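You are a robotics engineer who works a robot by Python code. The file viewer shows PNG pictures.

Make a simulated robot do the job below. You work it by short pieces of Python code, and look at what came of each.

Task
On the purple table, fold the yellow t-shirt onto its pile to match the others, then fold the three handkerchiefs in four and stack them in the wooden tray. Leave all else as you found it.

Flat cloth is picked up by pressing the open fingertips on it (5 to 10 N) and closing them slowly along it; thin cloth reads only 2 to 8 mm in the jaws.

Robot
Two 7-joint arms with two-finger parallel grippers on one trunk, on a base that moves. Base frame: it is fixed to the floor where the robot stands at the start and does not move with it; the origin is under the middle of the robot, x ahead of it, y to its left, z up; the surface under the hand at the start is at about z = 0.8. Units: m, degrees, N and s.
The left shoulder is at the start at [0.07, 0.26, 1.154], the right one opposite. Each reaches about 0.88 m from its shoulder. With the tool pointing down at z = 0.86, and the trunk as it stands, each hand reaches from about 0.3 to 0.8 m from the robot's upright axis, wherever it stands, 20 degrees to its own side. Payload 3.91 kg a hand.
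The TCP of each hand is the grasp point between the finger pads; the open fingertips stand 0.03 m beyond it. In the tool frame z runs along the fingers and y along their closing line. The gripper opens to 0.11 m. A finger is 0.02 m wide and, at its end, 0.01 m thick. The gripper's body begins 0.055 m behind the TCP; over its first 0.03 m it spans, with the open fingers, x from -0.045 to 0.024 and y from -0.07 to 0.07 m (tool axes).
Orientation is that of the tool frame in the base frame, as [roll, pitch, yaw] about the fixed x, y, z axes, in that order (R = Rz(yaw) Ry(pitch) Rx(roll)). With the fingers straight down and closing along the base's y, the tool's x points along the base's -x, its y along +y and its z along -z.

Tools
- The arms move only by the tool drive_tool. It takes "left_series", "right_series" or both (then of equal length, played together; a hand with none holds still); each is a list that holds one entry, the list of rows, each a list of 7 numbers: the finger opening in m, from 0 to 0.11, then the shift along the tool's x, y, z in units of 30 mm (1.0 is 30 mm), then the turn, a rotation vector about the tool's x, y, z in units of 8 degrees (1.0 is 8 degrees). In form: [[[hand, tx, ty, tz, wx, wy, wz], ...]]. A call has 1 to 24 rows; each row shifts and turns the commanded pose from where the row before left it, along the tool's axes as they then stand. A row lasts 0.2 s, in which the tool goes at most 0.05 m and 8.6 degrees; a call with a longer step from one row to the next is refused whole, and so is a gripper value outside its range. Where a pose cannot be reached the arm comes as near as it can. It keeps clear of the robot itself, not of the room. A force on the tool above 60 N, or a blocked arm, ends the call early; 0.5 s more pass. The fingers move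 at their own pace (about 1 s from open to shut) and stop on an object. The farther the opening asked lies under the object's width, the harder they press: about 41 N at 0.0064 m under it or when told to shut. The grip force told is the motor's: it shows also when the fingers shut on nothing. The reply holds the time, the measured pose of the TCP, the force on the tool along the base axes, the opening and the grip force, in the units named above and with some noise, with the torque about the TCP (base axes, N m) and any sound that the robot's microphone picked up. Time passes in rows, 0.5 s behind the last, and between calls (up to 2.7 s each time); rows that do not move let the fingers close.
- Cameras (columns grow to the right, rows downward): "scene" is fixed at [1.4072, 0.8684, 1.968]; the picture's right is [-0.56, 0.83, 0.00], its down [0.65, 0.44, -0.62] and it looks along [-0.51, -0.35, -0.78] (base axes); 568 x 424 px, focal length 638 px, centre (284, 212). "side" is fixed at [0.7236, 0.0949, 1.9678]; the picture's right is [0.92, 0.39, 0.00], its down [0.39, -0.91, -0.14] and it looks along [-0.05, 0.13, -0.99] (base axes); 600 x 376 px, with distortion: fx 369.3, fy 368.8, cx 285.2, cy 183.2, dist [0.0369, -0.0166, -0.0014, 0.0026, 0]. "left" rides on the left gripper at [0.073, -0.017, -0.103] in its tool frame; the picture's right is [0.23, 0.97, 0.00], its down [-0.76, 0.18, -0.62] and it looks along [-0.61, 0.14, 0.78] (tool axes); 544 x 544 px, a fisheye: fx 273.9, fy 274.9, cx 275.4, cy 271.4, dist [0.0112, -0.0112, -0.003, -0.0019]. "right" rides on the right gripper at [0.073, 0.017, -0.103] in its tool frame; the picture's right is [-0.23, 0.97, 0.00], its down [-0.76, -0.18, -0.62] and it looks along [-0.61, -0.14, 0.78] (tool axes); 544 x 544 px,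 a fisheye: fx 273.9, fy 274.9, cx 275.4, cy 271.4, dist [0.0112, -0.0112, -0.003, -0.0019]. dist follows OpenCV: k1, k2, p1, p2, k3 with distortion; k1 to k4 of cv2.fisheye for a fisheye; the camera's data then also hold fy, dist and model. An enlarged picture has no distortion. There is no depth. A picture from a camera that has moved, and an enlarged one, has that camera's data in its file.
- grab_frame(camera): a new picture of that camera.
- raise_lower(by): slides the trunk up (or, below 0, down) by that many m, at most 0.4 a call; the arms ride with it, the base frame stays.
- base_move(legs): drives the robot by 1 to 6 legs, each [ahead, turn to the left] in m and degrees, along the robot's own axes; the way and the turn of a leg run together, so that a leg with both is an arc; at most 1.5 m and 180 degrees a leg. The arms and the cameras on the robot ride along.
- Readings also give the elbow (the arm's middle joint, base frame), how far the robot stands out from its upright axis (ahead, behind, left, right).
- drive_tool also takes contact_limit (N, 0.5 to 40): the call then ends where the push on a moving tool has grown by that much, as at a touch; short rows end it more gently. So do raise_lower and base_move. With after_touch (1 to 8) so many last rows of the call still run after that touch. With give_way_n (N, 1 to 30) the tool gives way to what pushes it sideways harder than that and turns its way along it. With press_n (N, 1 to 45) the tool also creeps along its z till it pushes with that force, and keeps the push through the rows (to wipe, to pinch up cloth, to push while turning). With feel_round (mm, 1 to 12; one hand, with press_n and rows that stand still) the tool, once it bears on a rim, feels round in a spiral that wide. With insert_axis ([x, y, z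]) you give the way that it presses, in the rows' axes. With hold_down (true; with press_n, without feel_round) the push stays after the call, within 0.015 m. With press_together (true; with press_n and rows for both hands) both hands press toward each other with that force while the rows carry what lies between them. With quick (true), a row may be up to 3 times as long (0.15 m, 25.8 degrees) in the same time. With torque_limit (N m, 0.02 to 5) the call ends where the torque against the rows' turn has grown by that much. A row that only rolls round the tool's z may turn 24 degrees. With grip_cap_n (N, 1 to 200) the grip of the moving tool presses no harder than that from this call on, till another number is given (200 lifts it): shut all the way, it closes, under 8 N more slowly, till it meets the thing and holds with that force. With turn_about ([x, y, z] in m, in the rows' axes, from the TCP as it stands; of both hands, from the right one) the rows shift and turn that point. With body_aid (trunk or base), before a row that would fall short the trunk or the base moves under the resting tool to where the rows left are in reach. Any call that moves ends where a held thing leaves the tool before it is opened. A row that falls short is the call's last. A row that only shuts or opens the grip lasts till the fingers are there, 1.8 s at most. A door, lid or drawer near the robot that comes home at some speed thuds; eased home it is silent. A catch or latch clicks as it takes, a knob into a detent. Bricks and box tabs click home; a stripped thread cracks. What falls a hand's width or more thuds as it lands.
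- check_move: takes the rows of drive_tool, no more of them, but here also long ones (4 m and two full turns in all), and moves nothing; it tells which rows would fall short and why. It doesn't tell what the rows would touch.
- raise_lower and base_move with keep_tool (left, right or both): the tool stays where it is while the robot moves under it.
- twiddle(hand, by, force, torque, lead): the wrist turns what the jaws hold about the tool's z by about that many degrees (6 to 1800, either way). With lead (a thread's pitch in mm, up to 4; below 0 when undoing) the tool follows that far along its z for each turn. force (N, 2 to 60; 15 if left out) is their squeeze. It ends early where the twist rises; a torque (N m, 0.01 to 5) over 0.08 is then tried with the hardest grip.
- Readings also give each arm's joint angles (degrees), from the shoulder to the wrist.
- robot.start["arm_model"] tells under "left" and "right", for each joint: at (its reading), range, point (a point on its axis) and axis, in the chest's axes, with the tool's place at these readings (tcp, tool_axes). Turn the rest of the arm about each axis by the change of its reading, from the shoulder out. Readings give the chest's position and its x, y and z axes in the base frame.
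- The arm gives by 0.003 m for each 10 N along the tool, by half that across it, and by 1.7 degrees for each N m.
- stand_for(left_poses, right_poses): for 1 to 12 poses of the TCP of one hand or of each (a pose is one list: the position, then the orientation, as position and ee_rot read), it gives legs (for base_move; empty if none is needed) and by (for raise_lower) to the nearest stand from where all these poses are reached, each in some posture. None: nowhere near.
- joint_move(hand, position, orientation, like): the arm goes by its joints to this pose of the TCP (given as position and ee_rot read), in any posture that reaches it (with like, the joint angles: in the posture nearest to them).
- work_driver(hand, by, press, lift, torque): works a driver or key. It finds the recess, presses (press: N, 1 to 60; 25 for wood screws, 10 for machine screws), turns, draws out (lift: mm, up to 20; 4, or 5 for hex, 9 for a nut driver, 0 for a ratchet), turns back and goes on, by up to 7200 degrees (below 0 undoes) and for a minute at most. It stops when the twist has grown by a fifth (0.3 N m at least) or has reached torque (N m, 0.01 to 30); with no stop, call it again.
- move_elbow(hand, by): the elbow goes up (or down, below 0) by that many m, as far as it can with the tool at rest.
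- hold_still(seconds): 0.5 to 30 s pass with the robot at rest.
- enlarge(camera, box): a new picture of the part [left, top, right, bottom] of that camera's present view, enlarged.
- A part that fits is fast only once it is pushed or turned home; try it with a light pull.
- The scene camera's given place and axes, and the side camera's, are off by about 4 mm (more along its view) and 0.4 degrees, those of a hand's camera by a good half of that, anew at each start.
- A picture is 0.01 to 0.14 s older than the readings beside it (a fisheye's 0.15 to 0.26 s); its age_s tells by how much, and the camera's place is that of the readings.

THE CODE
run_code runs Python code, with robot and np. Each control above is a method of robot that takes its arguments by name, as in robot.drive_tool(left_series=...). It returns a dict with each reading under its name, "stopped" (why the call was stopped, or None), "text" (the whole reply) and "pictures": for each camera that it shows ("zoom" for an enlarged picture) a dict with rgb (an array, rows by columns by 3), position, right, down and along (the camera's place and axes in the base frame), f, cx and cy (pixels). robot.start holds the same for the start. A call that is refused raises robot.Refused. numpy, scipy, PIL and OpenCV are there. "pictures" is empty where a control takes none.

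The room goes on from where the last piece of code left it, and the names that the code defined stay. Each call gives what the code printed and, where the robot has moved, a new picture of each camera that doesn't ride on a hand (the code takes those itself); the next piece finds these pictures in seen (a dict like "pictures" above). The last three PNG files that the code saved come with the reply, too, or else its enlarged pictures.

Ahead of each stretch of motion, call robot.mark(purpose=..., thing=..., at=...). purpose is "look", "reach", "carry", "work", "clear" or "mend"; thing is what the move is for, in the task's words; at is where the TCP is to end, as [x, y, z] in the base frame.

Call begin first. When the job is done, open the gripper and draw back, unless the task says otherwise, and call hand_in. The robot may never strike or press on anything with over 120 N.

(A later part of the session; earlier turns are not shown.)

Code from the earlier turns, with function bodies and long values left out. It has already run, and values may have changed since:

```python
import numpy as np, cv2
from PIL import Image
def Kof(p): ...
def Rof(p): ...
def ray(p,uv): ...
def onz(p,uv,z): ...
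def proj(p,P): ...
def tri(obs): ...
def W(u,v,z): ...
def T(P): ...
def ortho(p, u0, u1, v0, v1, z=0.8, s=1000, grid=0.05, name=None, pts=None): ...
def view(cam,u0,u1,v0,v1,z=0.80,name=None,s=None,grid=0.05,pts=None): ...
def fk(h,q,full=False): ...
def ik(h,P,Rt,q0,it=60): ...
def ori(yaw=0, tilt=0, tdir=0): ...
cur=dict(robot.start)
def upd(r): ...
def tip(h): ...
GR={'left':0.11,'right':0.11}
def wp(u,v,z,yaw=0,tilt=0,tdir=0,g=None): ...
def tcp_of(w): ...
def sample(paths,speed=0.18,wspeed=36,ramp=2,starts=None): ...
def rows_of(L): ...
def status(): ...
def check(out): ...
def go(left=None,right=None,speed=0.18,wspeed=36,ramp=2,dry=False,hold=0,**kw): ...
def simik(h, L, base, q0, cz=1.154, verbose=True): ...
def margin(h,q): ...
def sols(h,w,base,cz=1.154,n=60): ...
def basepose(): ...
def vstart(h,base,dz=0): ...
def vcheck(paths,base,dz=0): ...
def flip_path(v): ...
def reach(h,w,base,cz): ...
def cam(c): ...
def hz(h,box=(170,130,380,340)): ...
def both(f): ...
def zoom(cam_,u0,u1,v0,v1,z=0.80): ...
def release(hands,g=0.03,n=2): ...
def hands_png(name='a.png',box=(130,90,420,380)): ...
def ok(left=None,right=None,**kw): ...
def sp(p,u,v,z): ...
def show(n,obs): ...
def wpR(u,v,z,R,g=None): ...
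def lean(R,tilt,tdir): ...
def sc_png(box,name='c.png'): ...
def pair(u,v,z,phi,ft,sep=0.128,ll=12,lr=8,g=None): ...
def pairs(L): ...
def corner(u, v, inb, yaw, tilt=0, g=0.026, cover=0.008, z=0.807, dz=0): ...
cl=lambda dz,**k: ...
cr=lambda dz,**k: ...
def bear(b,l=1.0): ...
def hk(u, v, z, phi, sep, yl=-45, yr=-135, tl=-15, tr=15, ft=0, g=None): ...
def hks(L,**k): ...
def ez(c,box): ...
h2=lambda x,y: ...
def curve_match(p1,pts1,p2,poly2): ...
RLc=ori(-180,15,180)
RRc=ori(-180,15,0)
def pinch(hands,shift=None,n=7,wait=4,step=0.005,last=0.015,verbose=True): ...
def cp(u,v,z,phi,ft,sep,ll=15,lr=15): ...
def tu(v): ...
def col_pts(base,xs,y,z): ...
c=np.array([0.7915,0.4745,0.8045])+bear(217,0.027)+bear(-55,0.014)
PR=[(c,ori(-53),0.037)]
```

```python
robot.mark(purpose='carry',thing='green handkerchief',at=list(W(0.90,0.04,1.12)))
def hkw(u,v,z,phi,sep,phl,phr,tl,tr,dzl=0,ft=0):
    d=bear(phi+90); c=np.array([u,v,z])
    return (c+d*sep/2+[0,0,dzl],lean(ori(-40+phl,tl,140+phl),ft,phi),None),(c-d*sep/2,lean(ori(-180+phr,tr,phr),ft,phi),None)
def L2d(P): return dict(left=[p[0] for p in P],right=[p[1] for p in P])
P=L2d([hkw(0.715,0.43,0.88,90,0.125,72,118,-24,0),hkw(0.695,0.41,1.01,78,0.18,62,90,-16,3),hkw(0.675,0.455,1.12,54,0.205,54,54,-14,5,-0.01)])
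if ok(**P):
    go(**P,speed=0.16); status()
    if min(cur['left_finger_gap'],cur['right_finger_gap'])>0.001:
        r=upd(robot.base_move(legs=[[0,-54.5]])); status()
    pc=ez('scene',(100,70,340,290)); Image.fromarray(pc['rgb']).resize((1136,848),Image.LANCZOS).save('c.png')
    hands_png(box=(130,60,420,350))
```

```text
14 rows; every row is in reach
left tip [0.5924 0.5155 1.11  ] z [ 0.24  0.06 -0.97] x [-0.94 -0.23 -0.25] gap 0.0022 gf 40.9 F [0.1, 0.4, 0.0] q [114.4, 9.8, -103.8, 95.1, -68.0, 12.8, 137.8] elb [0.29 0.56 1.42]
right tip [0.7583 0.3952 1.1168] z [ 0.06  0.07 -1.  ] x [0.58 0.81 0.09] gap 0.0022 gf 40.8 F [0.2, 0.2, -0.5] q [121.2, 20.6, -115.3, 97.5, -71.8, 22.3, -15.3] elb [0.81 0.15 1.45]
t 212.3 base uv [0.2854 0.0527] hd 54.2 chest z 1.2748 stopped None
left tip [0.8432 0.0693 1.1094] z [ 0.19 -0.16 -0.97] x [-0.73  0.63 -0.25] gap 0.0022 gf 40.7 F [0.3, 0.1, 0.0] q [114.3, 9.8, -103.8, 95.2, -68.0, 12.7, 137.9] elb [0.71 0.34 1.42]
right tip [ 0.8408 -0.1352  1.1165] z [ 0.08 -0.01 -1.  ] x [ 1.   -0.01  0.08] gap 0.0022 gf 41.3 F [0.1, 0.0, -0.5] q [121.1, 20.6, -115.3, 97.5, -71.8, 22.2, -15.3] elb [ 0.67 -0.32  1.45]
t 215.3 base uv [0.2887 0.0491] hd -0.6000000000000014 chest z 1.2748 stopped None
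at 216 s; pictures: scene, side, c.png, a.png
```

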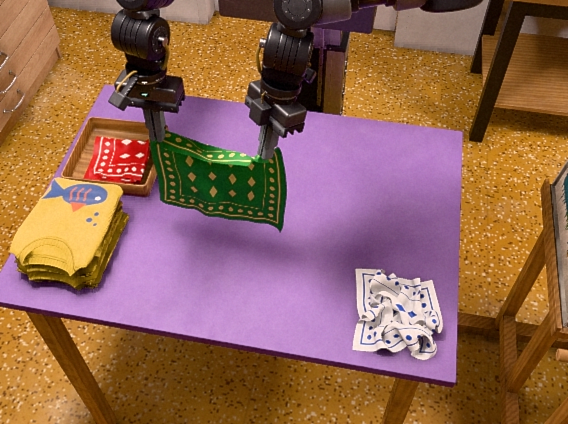

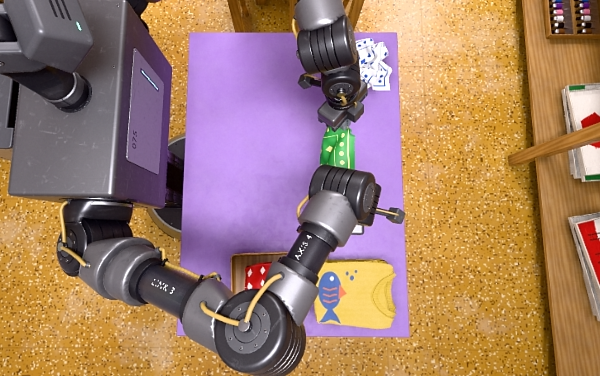

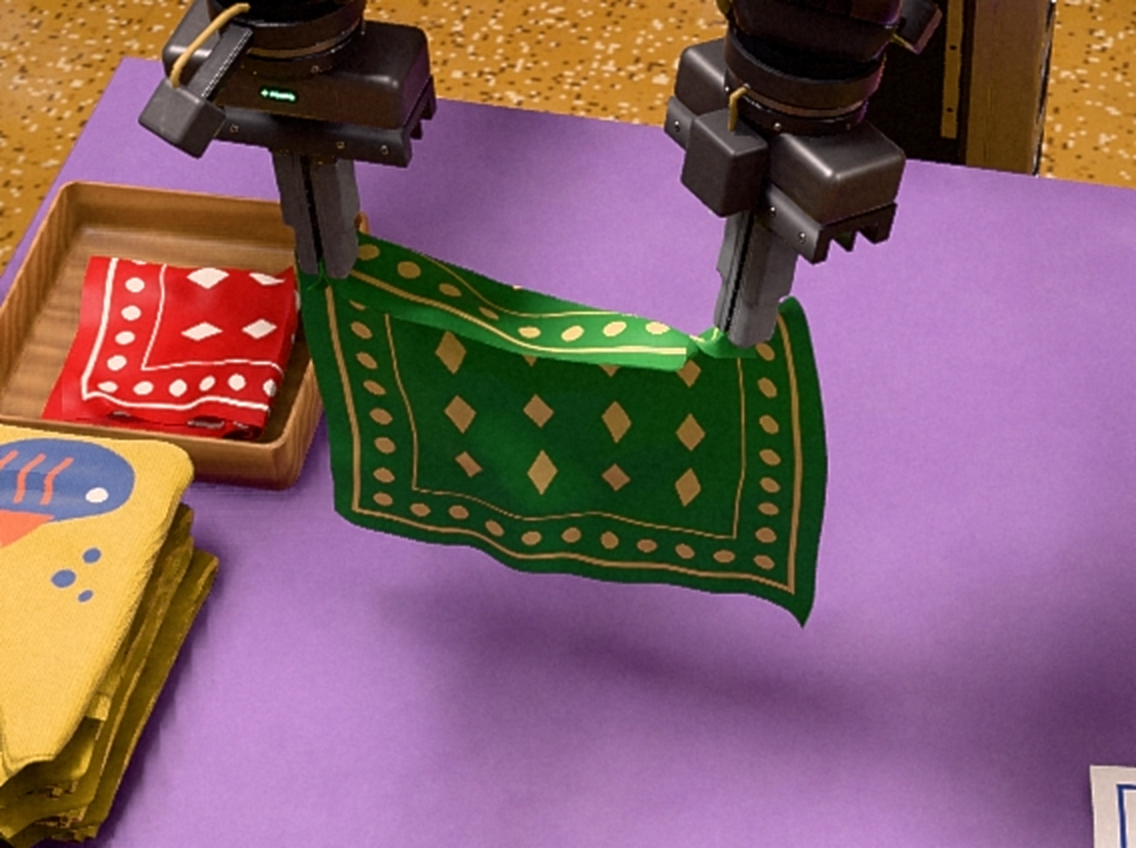

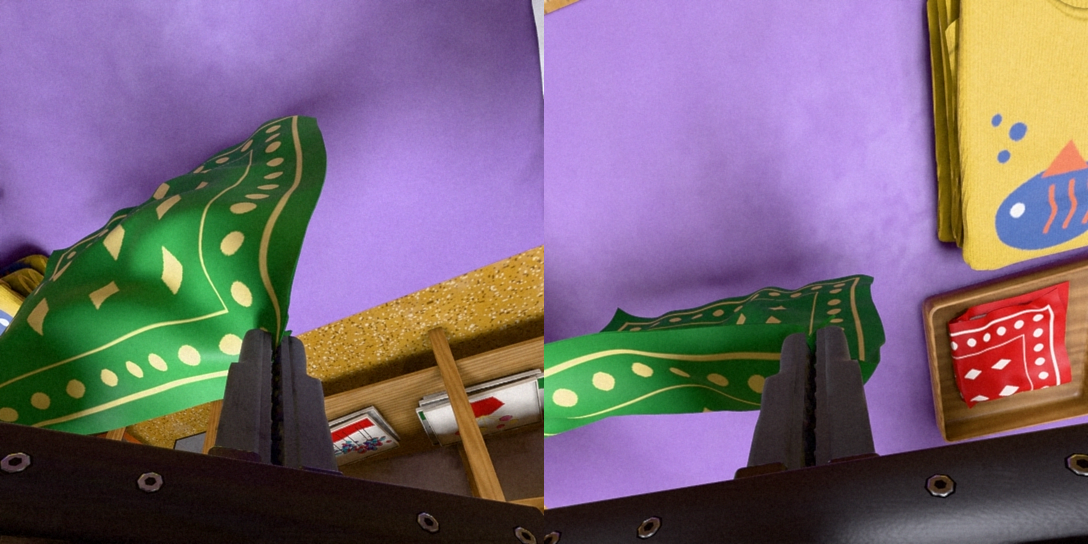

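```python
robot.mark(purpose='work',thing='green handkerchief',at=list(W(0.68,0.045,0.95)))
P1=L2d([hkw(0.915,0.045,1.085,0,0.212,0,0,-14,5,0,5)])
P2=L2d([hkw(0.87,0.045,1.058,0,0.214,0,0,-14,4,0,3),hkw(0.765,0.045,0.98,0,0.214,0,0,-14,2),hkw(0.675,0.045,0.915,0,0.214,0,0,-12,0)])
if ok(P1['left']+P2['left'],P1['right']+P2['right']):
    go(**P1); go(**P2,speed=0.13); status()
    view('side',0.60,0.92,-0.16,0.24,z=0.802,name='b.png',s=2500,grid=0.02)
    pc=ez('scene',(150,100,380,280)); Image.fromarray(pc['rgb']).resize((1136,848),Image.LANCZOS).save('c.png')
```

```text
14 rows; every row is in reach
left tip [0.6754 0.1528 0.914 ] z [ 0.17 -0.14 -0.98] x [-0.75  0.63 -0.22] gap 0.0022 gf 40.8 F [0.9, -1.2, 0.2] q [94.7, 16.6, -115.3, 132.5, -64.9, -24.4, 162.0] elb [0.73 0.39 1.29]
right tip [ 0.6745 -0.0629  0.9154] z [-0. -0. -1.] x [ 1.  0. -0.] gap 0.0022 gf 41.3 F [-0.6, 1.1, 0.2] q [98.3, 11.8, -116.8, 123.1, -64.4, -6.3, 17.0] elb [ 0.73 -0.27  1.32]
t 221.5 base uv [0.2887 0.0491] hd -0.6000000000000014 chest z 1.2753 stopped None
at 222 s; pictures: scene, side, b.png, c.png
```

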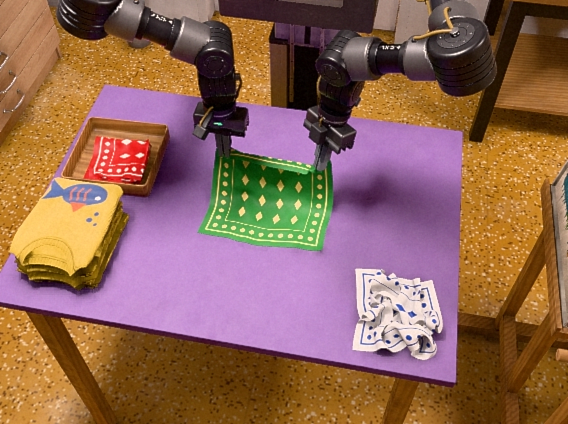

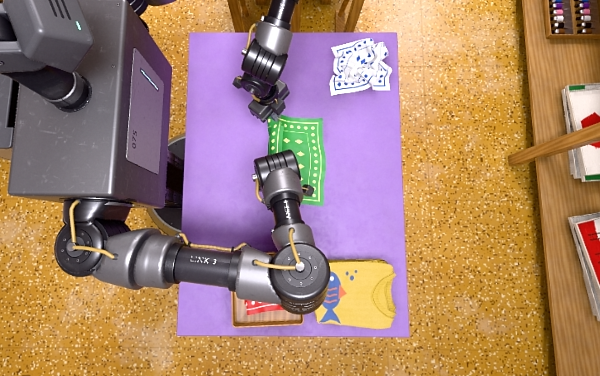

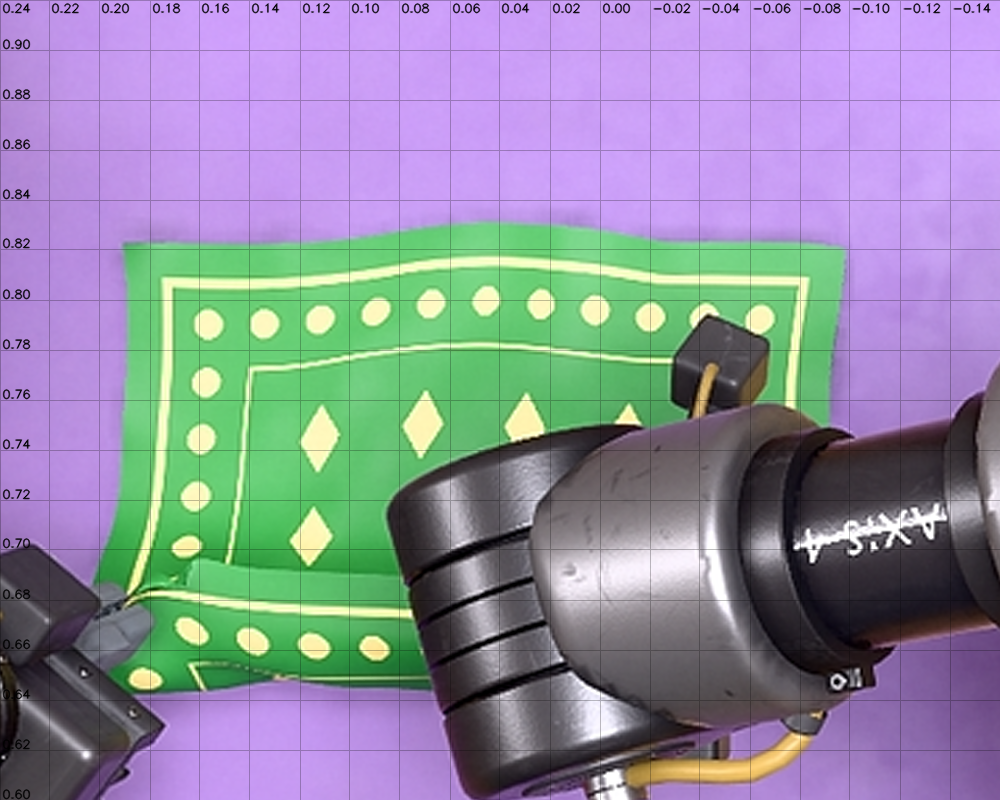

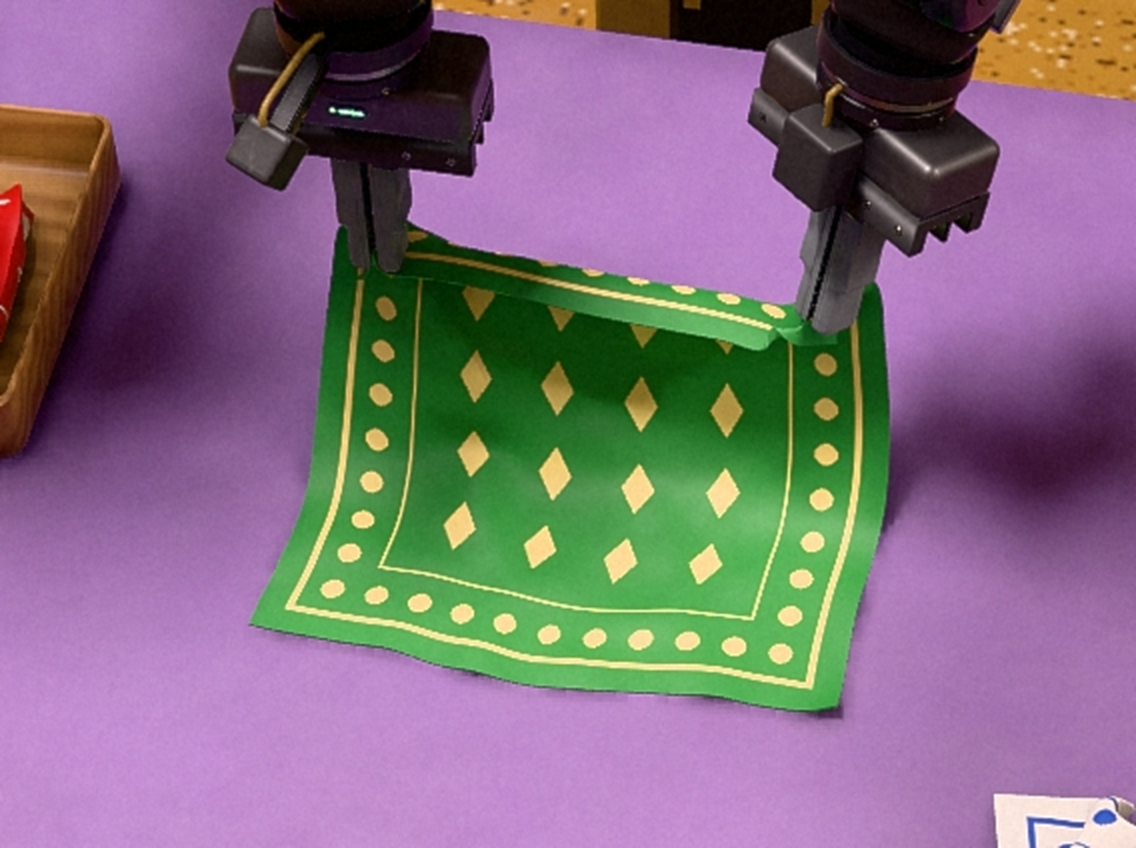

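```python
robot.mark(purpose='work',thing='green handkerchief',at=list(W(0.80,0.158,0.84)))
RLg=ori(-40,-10,140); RRg=ori(-180,0,0)
PL=[wpR(0.712,0.154,0.895,RLg),wpR(0.765,0.157,0.845,RLg),wpR(0.798,0.158,0.812,RLg)]
PR=[wpR(0.718,-0.059,0.898,RRg),wpR(0.775,-0.055,0.846,RRg),wpR(0.811,-0.053,0.811,RRg)]
if ok(PL,PR):
    go(left=PL,right=PR,speed=0.11); status()
    view('side',0.62,0.90,-0.16,0.24,z=0.803,name='b.png',s=2500,grid=0.02)
    pc=ez('scene',(170,130,370,280)); Image.fromarray(pc['rgb']).resize((1136,848),Image.LANCZOS).save('c.png')
    hands_png(box=(160,90,400,330))
```

```text
7 rows; every row is in reach
left tip [0.7977 0.1582 0.8116] z [ 0.13 -0.1  -0.99] x [-0.75  0.63 -0.17] gap 0.0022 gf 41.2 F [0.1, 0.0, -0.1] q [83.5, 17.2, -117.8, 96.0, -53.3, -15.3, 127.1] elb [0.73 0.39 1.22]
right tip [ 0.8114 -0.053   0.8111] z [ 0. -0. -1.] x [ 1.  0. -0.] gap 0.0022 gf 41.1 F [0.1, -0.2, -0.4] q [86.8, 6.1, -123.7, 81.4, -56.0, 1.6, -14.2] elb [ 0.73 -0.23  1.24]
t 224.0 base uv [0.2887 0.0491] hd -0.6000000000000014 chest z 1.2766 stopped None
at 224 s; pictures: scene, side, b.png, c.png, a.png
```

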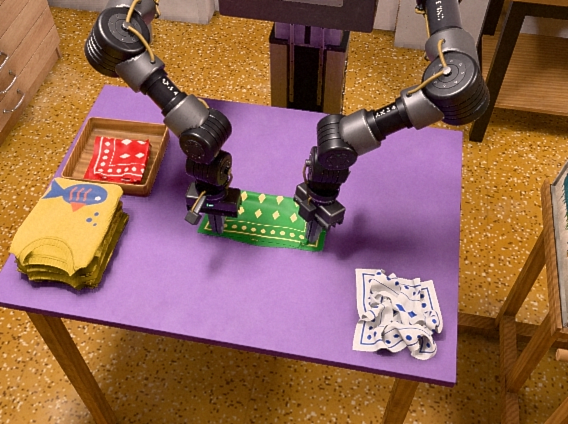

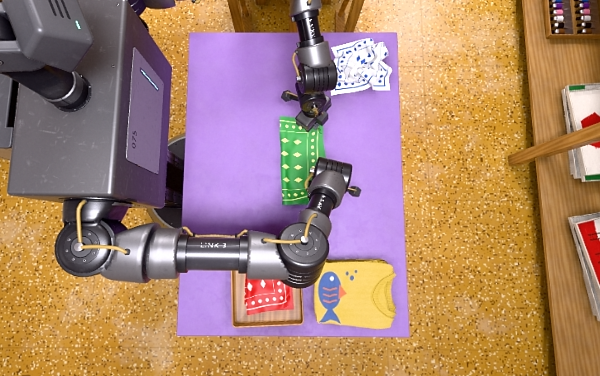

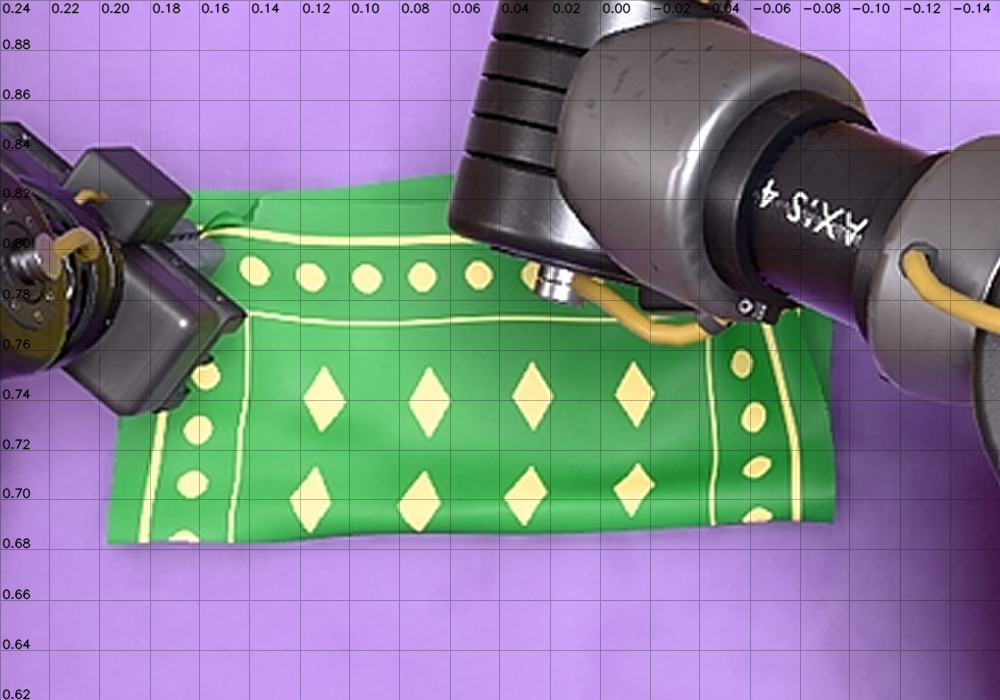

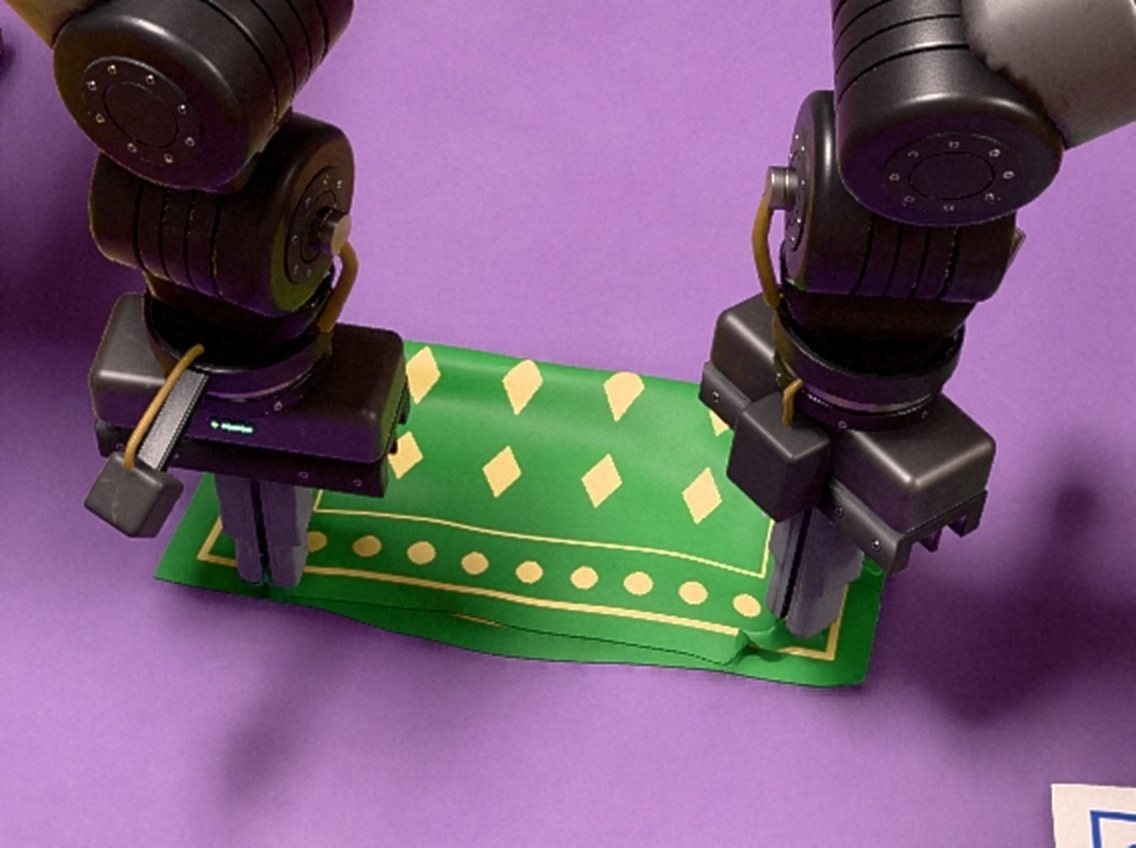

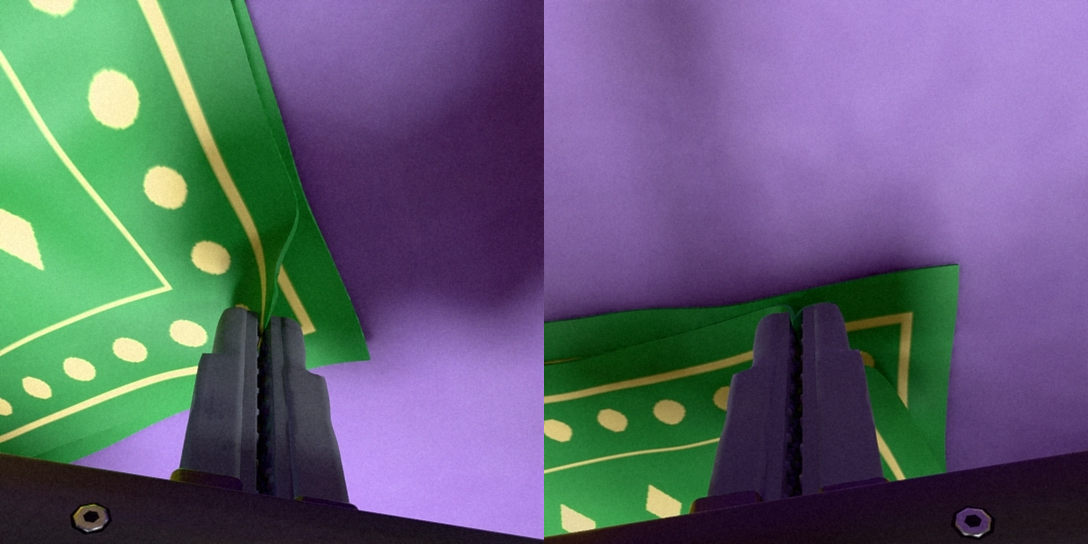

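```python
robot.mark(purpose='clear',thing='green handkerchief',at=list(W(0.80,0.16,0.88)))
release(['left','right'],0.044,1)
robot.mark(purpose='reach',thing='green handkerchief',at=list(W(0.81,0.045,0.835)))
PL=[wpR(0.795,0.162,0.845,RLg),wp(0.825,0.13,0.885,-110,5,180),wpR(0.818,0.045,0.855,RLc)]
PR=[wpR(0.809,-0.053,0.845,RRg),wp(0.72,-0.04,0.875,-180,10,0),wpR(0.692,0.046,0.855,RRc)]
if ok(PL,PR):
    go(left=PL,right=PR); status()
    La=cam('left');Ra=cam('right')
    ortho(La,0.64,0.88,-0.13,0.23,0.803,2500,0.02,'a.png')
    ortho(Ra,0.64,0.88,-0.13,0.23,0.803,2500,0.02,'b.png')
    sc_png((170,130,370,280))
lay=pairs([cp(tu(-0.18),-0.18,0.94,2.5,-30,0.10,10,20),cp(tu(-0.25),-0.25,0.895,2.5,-28,0.10,10,20),cp(tu(-0.32),-0.32,0.86,2.5,-20,0.10,9,21),cp(tu(-0.40),-0.40,0.826,2.5,-6,0.10,8,22)])
for hd in(-52,-58):
    for h in('left','right'): simik(h,lay[h],(0.289,0.049,hd),cur[h+'_joint angles'],1.274)
```

```text
23 rows; every row is in reach
left tip [0.8172 0.0454 0.8553] z [-0.26 -0.   -0.97] x [ 0.97 -0.   -0.26] gap 0.0445 gf 0.2 F [0.3, 0.5, -0.1] q [88.9, -13.4, -130.0, 52.1, -61.3, 36.7, -19.2] elb [0.72 0.19 1.25]
right tip [0.6924 0.0467 0.8556] z [ 0.26  0.   -0.97] x [ 0.97 -0.    0.26] gap 0.0445 gf 0.0 F [0.3, -0.3, -0.4] q [89.6, -9.2, -119.6, 109.9, -69.1, -23.6, 28.3] elb [ 0.72 -0.13  1.26]
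t 229.9 base uv [0.2887 0.0491] hd -0.6000000000000014 chest z 1.2743 stopped None
left [ 0.6876 -0.1778  0.94  ] [  96.   11. -118.   89.  -81.   33.   34.] err 0.000 0.0 elb [ 0.8  -0.11  1.3 ]
left [ 0.6907 -0.2478  0.895 ] [  92.   -1. -126.   64.  -80.   38.   21.] err 0.000 0.0 elb [ 0.74 -0.16  1.27]
left [ 0.6938 -0.3178  0.86  ] [  87.  -10. -133.   44.  -74.   42.   16.] err 0.000 0.0 elb [ 0.69 -0.19  1.23]
left [ 0.6973 -0.3978  0.826 ] [  81.  -15. -136.   29.  -61.   42.   19.] err 0.000 0.0 elb [ 0.66 -0.2   1.2 ]
right [ 0.5877 -0.1822  0.94  ] [  89.    9. -109.  109.  -38.    2.  -52.] err 0.000 0.0 elb [ 0.34 -0.48  1.26]
right [ 0.5908 -0.2522  0.895 ] [  86.   12. -113.  100.  -36.    7.  -63.] err 0.000 0.0 elb [ 0.32 -0.49  1.24]
right [ 0.5939 -0.3222  0.86  ] [  86.   14. -117.   94.  -36.    4.  -69.] err 0.000 0.0 elb [ 0.3  -0.5   1.23]
right [ 0.5974 -0.4022  0.826 ] [  85.   14. -121.   89.  -35.   -6.  -73.] err 0.000 0.0 elb [ 0.3  -0.5   1.23]
left [ 0.6876 -0.1778  0.94  ] [  96.   21. -116.   97.  -81.   30.   39.] err 0.000 0.0 elb [ 0.83 -0.12  1.3 ]
left [ 0.6907 -0.2478  0.895 ] [  91.   10. -121.   75.  -80.   33.   28.] err 0.000 0.0 elb [ 0.78 -0.17  1.27]
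left [ 0.6938 -0.3178  0.86  ] [  88.    3. -124.   59.  -74.   32.   23.] err 0.000 0.0 elb [ 0.74 -0.2   1.24]
left [ 0.6973 -0.3978  0.826 ] [  84.    0. -123.   48.  -63.   27.   23.] err 0.000 0.0 elb [ 0.72 -0.2   1.22]
right [ 0.5877 -0.1822  0.94  ] [  89.    2. -109.  103.  -38.    7.  -55.] err 0.000 0.0 elb [ 0.32 -0.46  1.26]
right [ 0.5908 -0.2522  0.895 ] [  87.    5. -113.   93.  -37.   12.  -65.] err 0.000 0.0 elb [ 0.3  -0.47  1.24]
right [ 0.5939 -0.3222  0.86  ] [  86.    6. -117.   87.  -36.    9.  -71.] err 0.000 0.0 elb [ 0.29 -0.47  1.23]
right [ 0.5974 -0.4022  0.826 ] [  85.    6. -122.   82.  -35.   -1.  -75.] err 0.000 0.0 elb [ 0.29 -0.47  1.23]
at 230 s; pictures: scene, side, a.png, b.png, c.png
```

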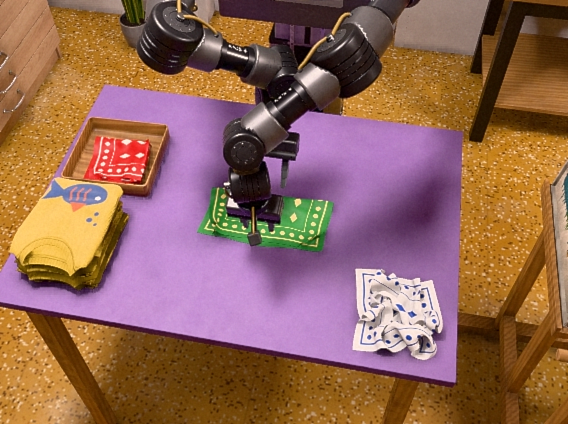

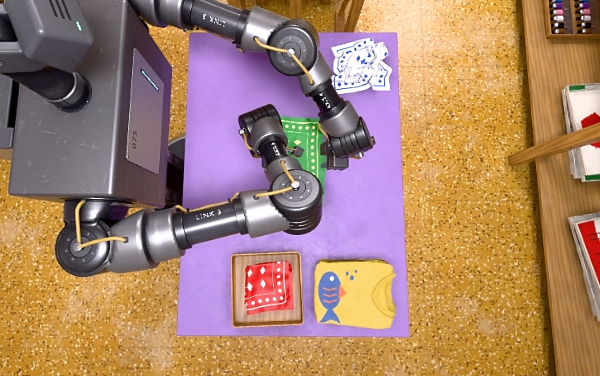

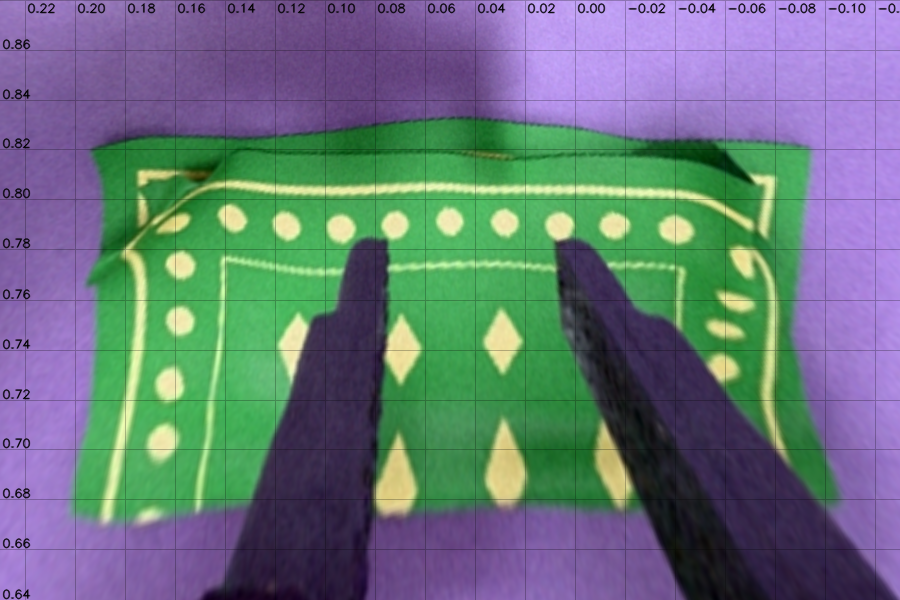

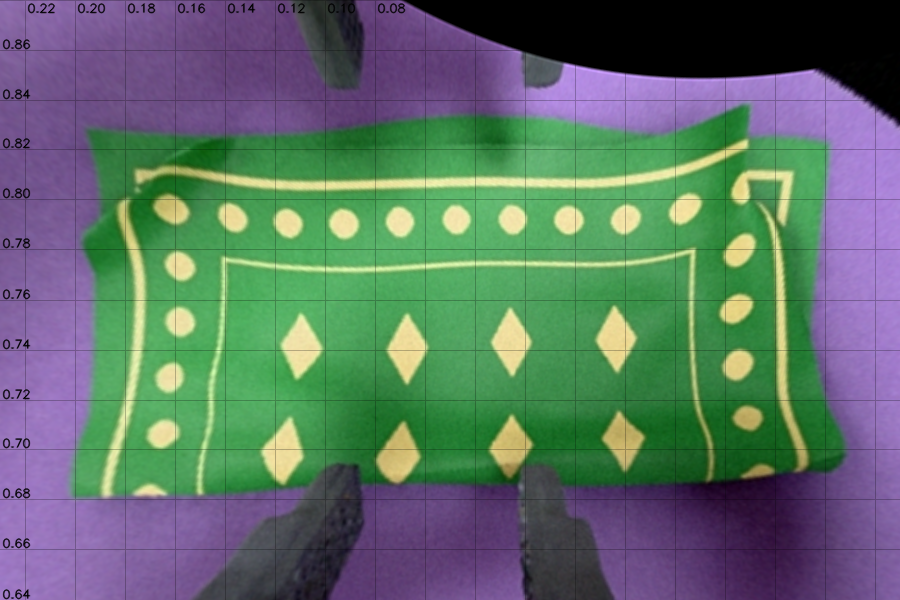

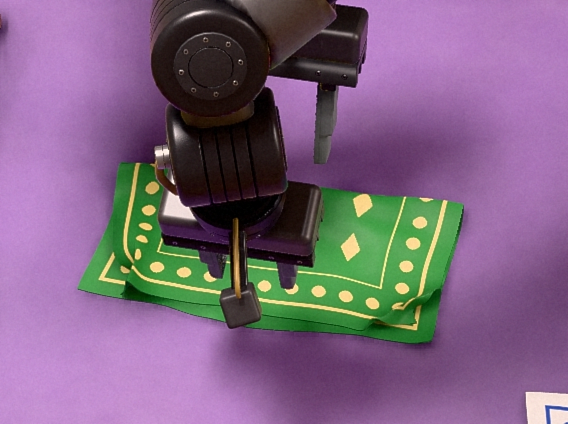

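```python
PL=[wpR(0.805,0.054,0.808,RLc)]; PR=[wpR(0.703,0.054,0.808,RRc)]
if ok(PL,PR):
    go(left=PL,right=PR,speed=0.1)
    pinch(['left','right'],n=7,shift={'left':(0.002,0,0),'right':(-0.001,0,0)})
    hands_png(box=(130,20,420,310)); sc_png((170,130,370,280))
```

```text
4 rows; every row is in reach
left tip [0.8048 0.0539 0.8042] z [-0.25  0.   -0.97] x [ 0.97 -0.   -0.25] gap 0.0028 gf 41.3 F [-0.7, 0.8, 7.5] q [82.2, -12.9, -128.8, 49.1, -61.6, 30.7, -21.9] elb [0.72 0.2  1.21]
right tip [0.7034 0.0533 0.8048] z [ 0.27  0.   -0.96] x [ 0.96 -0.    0.27] gap 0.0034 gf 40.4 F [1.0, -0.5, 8.1] q [82.8, -9.4, -122.8, 100.7, -65.1, -27.1, 20.0] elb [ 0.72 -0.13  1.21]
t 234.7 base uv [0.2887 0.0491] hd -0.6000000000000014 chest z 1.2745 stopped None
at 235 s; pictures: scene, side, a.png, c.png
```

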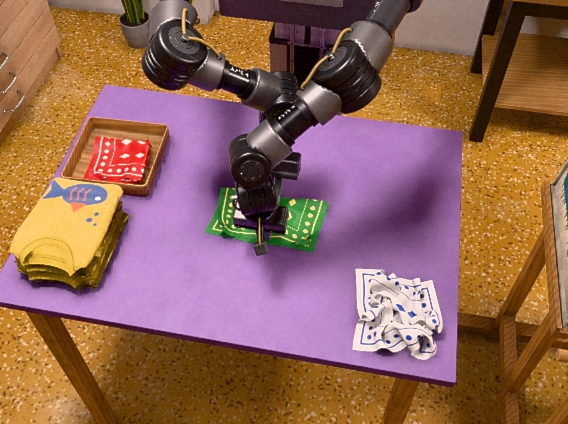

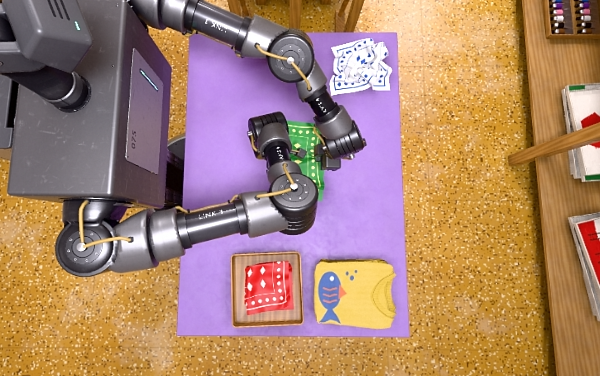

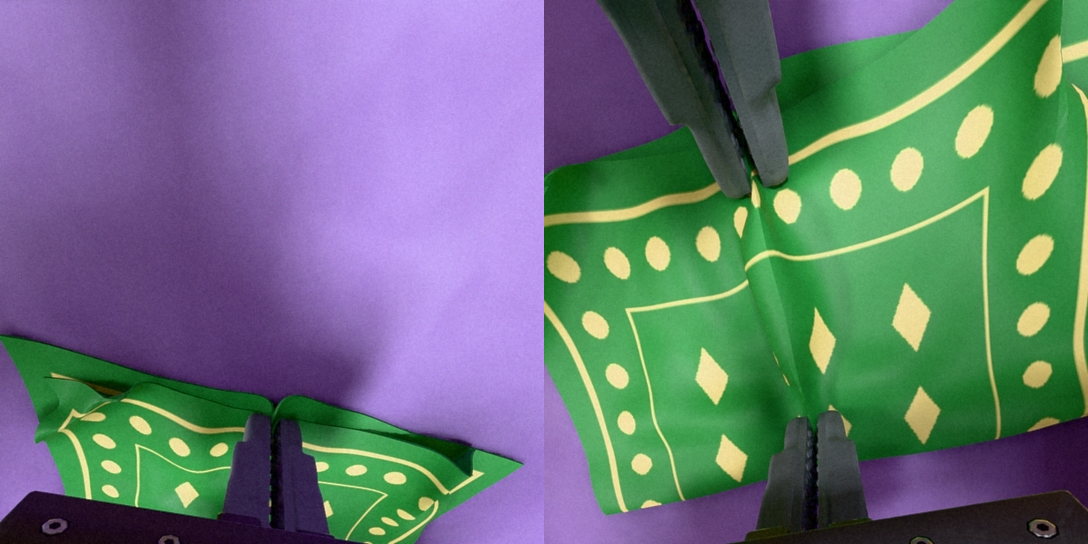

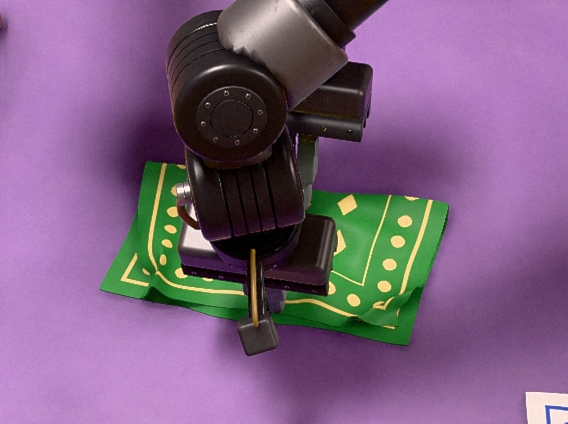

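```python
robot.mark(purpose='carry',thing='green handkerchief',at=list(W(0.65,-0.40,0.86)))
def pre(u,v,dturn):
    b=basepose(); d=np.array([u-b[0],v-b[1]]); a=np.radians(-dturn); c,s=np.cos(a),np.sin(a)
    return b[0]+c*d[0]-s*d[1], b[1]+s*d[0]+c*d[1]
DT=-56; eu,ev=pre(tu(-0.16),-0.16,DT); print(eu,ev)
P=pairs([cp(0.754,0.054,0.87,2,-3,0.101,14,16),cp(0.745,0.08,0.955,14,-10,0.101,13,17),cp(eu,ev,0.975,2.5-DT,-25,0.101,10,20)])
if ok(**P,speed=0.14):
    go(**P,speed=0.14); status()
    if min(cur['left_finger_gap'],cur['right_finger_gap'])>0.001:
        r=upd(robot.base_move(legs=[[0,DT]])); status()
    hands_png(box=(130,20,420,310)); sc_png((70,80,270,230))
```

```text
0.6567178202651436 0.22074106103883995
16 rows; every row is in reach
left tip [0.6842 0.2632 0.9717] z [-0.45  0.08 -0.89] x [ 0.52  0.84 -0.18] gap 0.0028 gf 40.7 F [-0.2, 0.1, -0.1] q [104.0, 23.7, -120.3, 108.0, -72.0, 30.4, 46.1] elb [0.71 0.43 1.35]
right tip [0.6313 0.1778 0.9723] z [-0.2   0.48 -0.85] x [0.49 0.8  0.34] gap 0.0034 gf 41.0 F [0.2, 0.1, -0.3] q [91.5, 0.6, -102.9, 109.3, -46.1, 0.4, -46.2] elb [ 0.73 -0.19  1.28]
t 238.5 base uv [0.2887 0.0491] hd -0.6000000000000014 chest z 1.2756 stopped None
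left tip [ 0.6826 -0.1653  0.9715] z [-0.18  0.42 -0.89] x [ 0.98  0.03 -0.18] gap 0.0028 gf 41.6 F [0.1, 0.2, -0.1] q [104.0, 23.8, -120.3, 108.1, -72.0, 30.4, 46.2] elb [ 0.84 -0.1   1.35]
right tip [ 0.5823 -0.168   0.9728] z [ 0.29  0.43 -0.85] x [0.94 0.03 0.34] gap 0.0034 gf 40.5 F [0.5, 0.0, -0.5] q [91.5, 0.6, -102.8, 109.3, -46.1, 0.5, -46.2] elb [ 0.33 -0.45  1.28]
t 241.7 base uv [0.2846 0.0528] hd -57.7 chest z 1.2756 stopped None
at 242 s; pictures: scene, side, a.png, c.png
```

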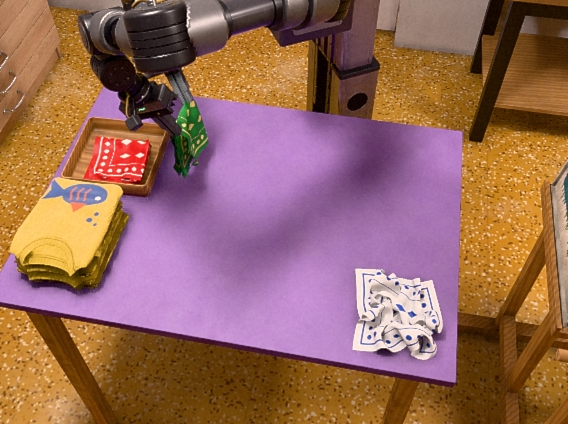

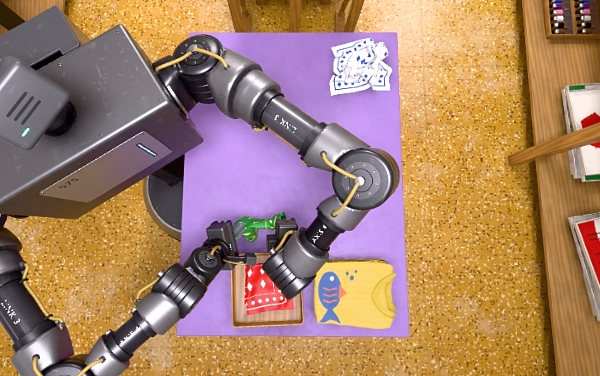

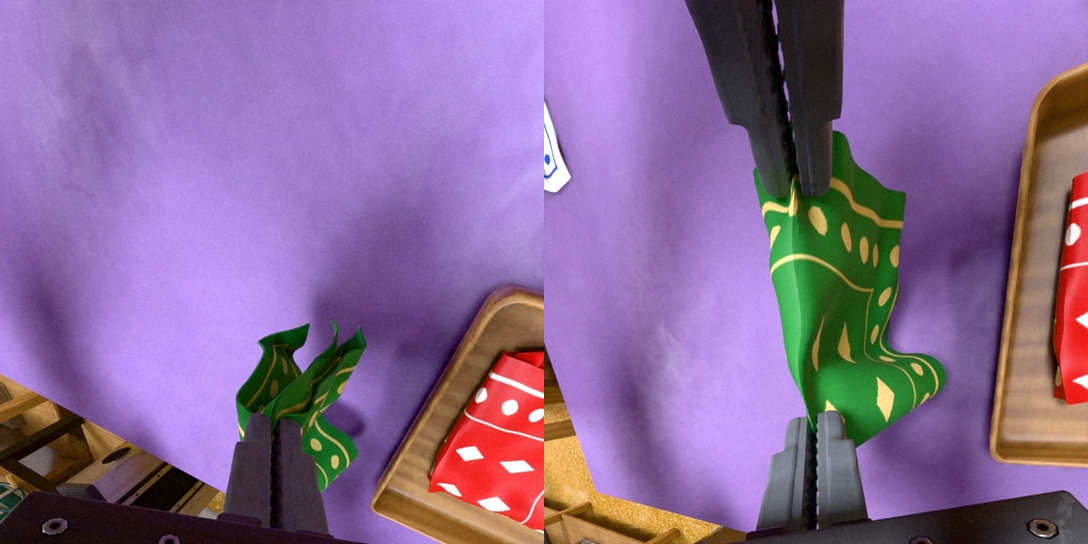

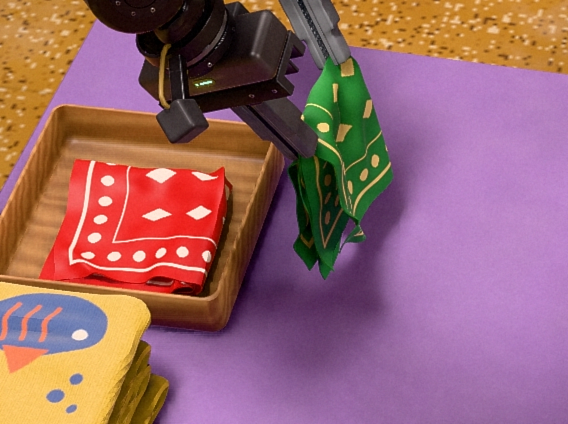

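```python
tg_=lambda v:tu(v)+0.001
P=pairs([cp(tg_(-0.19),-0.19,0.936,2.5,-28,0.101,10,20),cp(tg_(-0.25),-0.25,0.895,2.5,-27,0.101,10,20),cp(tg_(-0.32),-0.32,0.862,2.5,-20,0.101,9,21),cp(tg_(-0.378),-0.378,0.836,2.5,-11,0.101,8,22),cp(tg_(-0.397),-0.397,0.828,2.5,-8,0.101,8,22)])
if ok(**P,speed=0.1):
    go(**P,speed=0.1); status()
    La=cam('left');Ra=cam('right')
    Image.fromarray(np.hstack([ortho(La,0.52,0.78,-0.48,-0.22,0.82,2500,0.02),ortho(Ra,0.52,0.78,-0.48,-0.22,0.82,2500,0.02)])).save('a.png')
    view('side',0.52,0.78,-0.48,-0.22,z=0.82,name='b.png',s=2500,grid=0.02); sc_png((50,90,190,205))
```

```text
17 rows; every row is in reach
left tip [ 0.6984 -0.3951  0.8287] z [-0.15  0.13 -0.98] x [ 0.99  0.05 -0.14] gap 0.0028 gf 41.0 F [0.1, 0.0, 0.8] q [85.1, -3.7, -131.9, 44.0, -59.3, 35.5, 24.9] elb [ 0.7  -0.21  1.22]
right tip [ 0.5978 -0.3988  0.8286] z [ 0.37  0.16 -0.92] x [0.92 0.04 0.38] gap 0.0034 gf 41.8 F [0.3, 0.4, -0.2] q [83.5, 7.4, -118.5, 80.4, -36.6, 1.0, -77.5] elb [ 0.29 -0.48  1.22]
t 245.8 base uv [0.2846 0.0528] hd -57.7 chest z 1.2758 stopped None
at 246 s; pictures: scene, side, a.png, b.png, c.png
```

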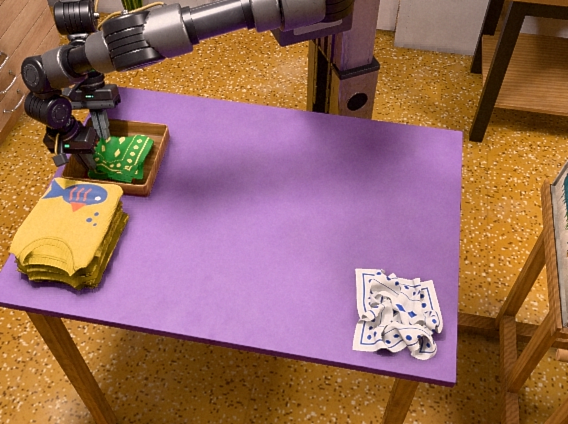

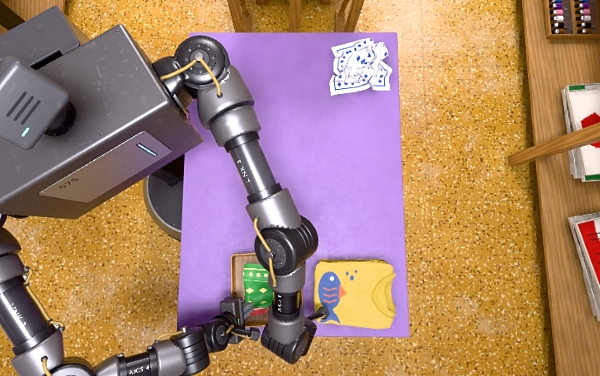

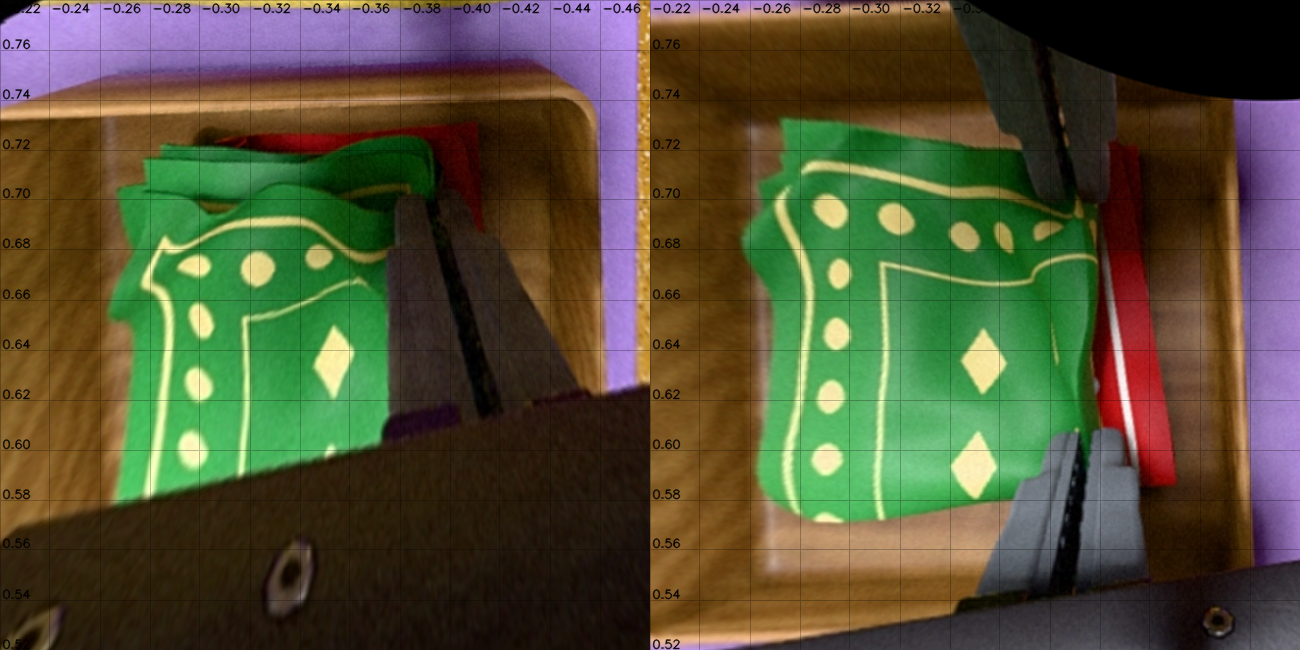

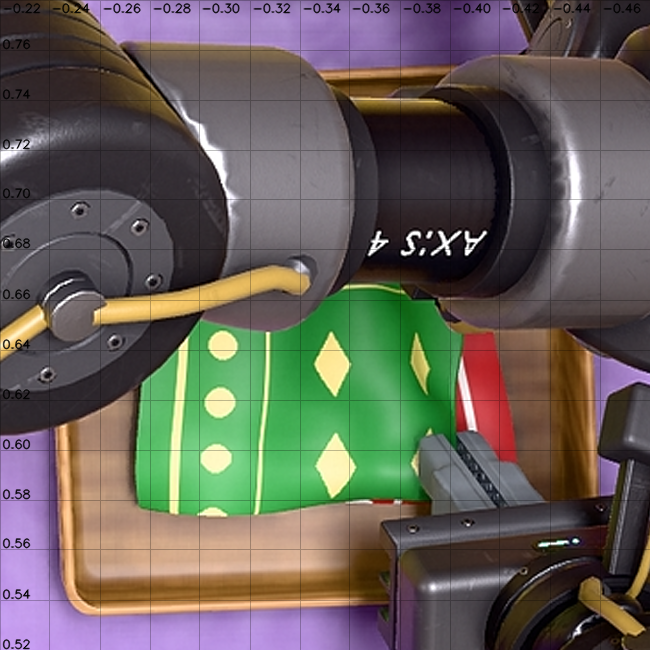

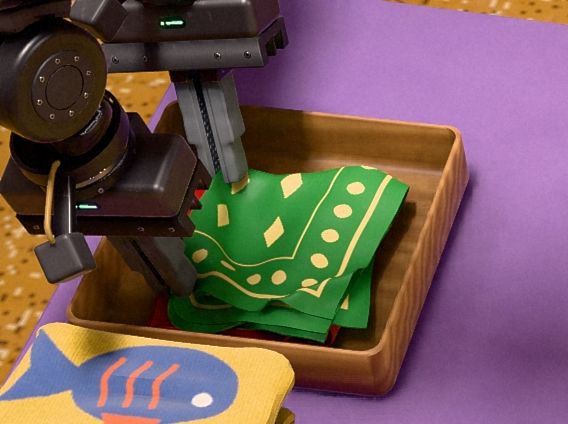

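```python
robot.mark(purpose='clear',thing='green handkerchief',at=list(W(0.66,-0.24,0.98)))
release(['left','right'],0.022,1)
P=pairs([cp(tg_(-0.40),-0.402,0.875,2.5,-6,0.115,8,20),cp(0.655,-0.33,0.955,0,3,0.19,4,10)])
if ok(**P):
    go(**P,speed=0.16); status()
    La=cam('left');Ra=cam('right')
    Image.fromarray(np.hstack([hz('left',(130,130,400,340))['rgb'],hz('right',(60,0,400,270))['rgb']])).save('a.png')
    view('side',0.52,0.78,-0.48,-0.22,z=0.825,name='b.png',s=3000,grid=0.02); sc_png((65,112,170,195))
```

```text
7 rows; every row is in reach
left tip [ 0.7505 -0.3291  0.954 ] z [-0.07 -0.06 -1.  ] x [ 1.   -0.   -0.07] gap 0.0218 gf 0.0 F [0.2, 0.0, 0.4] q [101.4, 23.5, -117.4, 90.5, -62.0, 11.5, 35.1] elb [ 0.84 -0.1   1.33]
right tip [ 0.5589 -0.3293  0.9551] z [ 0.18 -0.05 -0.98] x [0.98 0.   0.18] gap 0.0224 gf 0.0 F [0.2, -0.2, -0.3] q [100.9, -0.9, -111.1, 103.9, -62.1, -3.9, -43.4] elb [ 0.33 -0.44  1.34]
t 249.1 base uv [0.2846 0.0528] hd -57.7 chest z 1.2758 stopped None
at 249 s; pictures: scene, side, a.png, b.png, c.png
```

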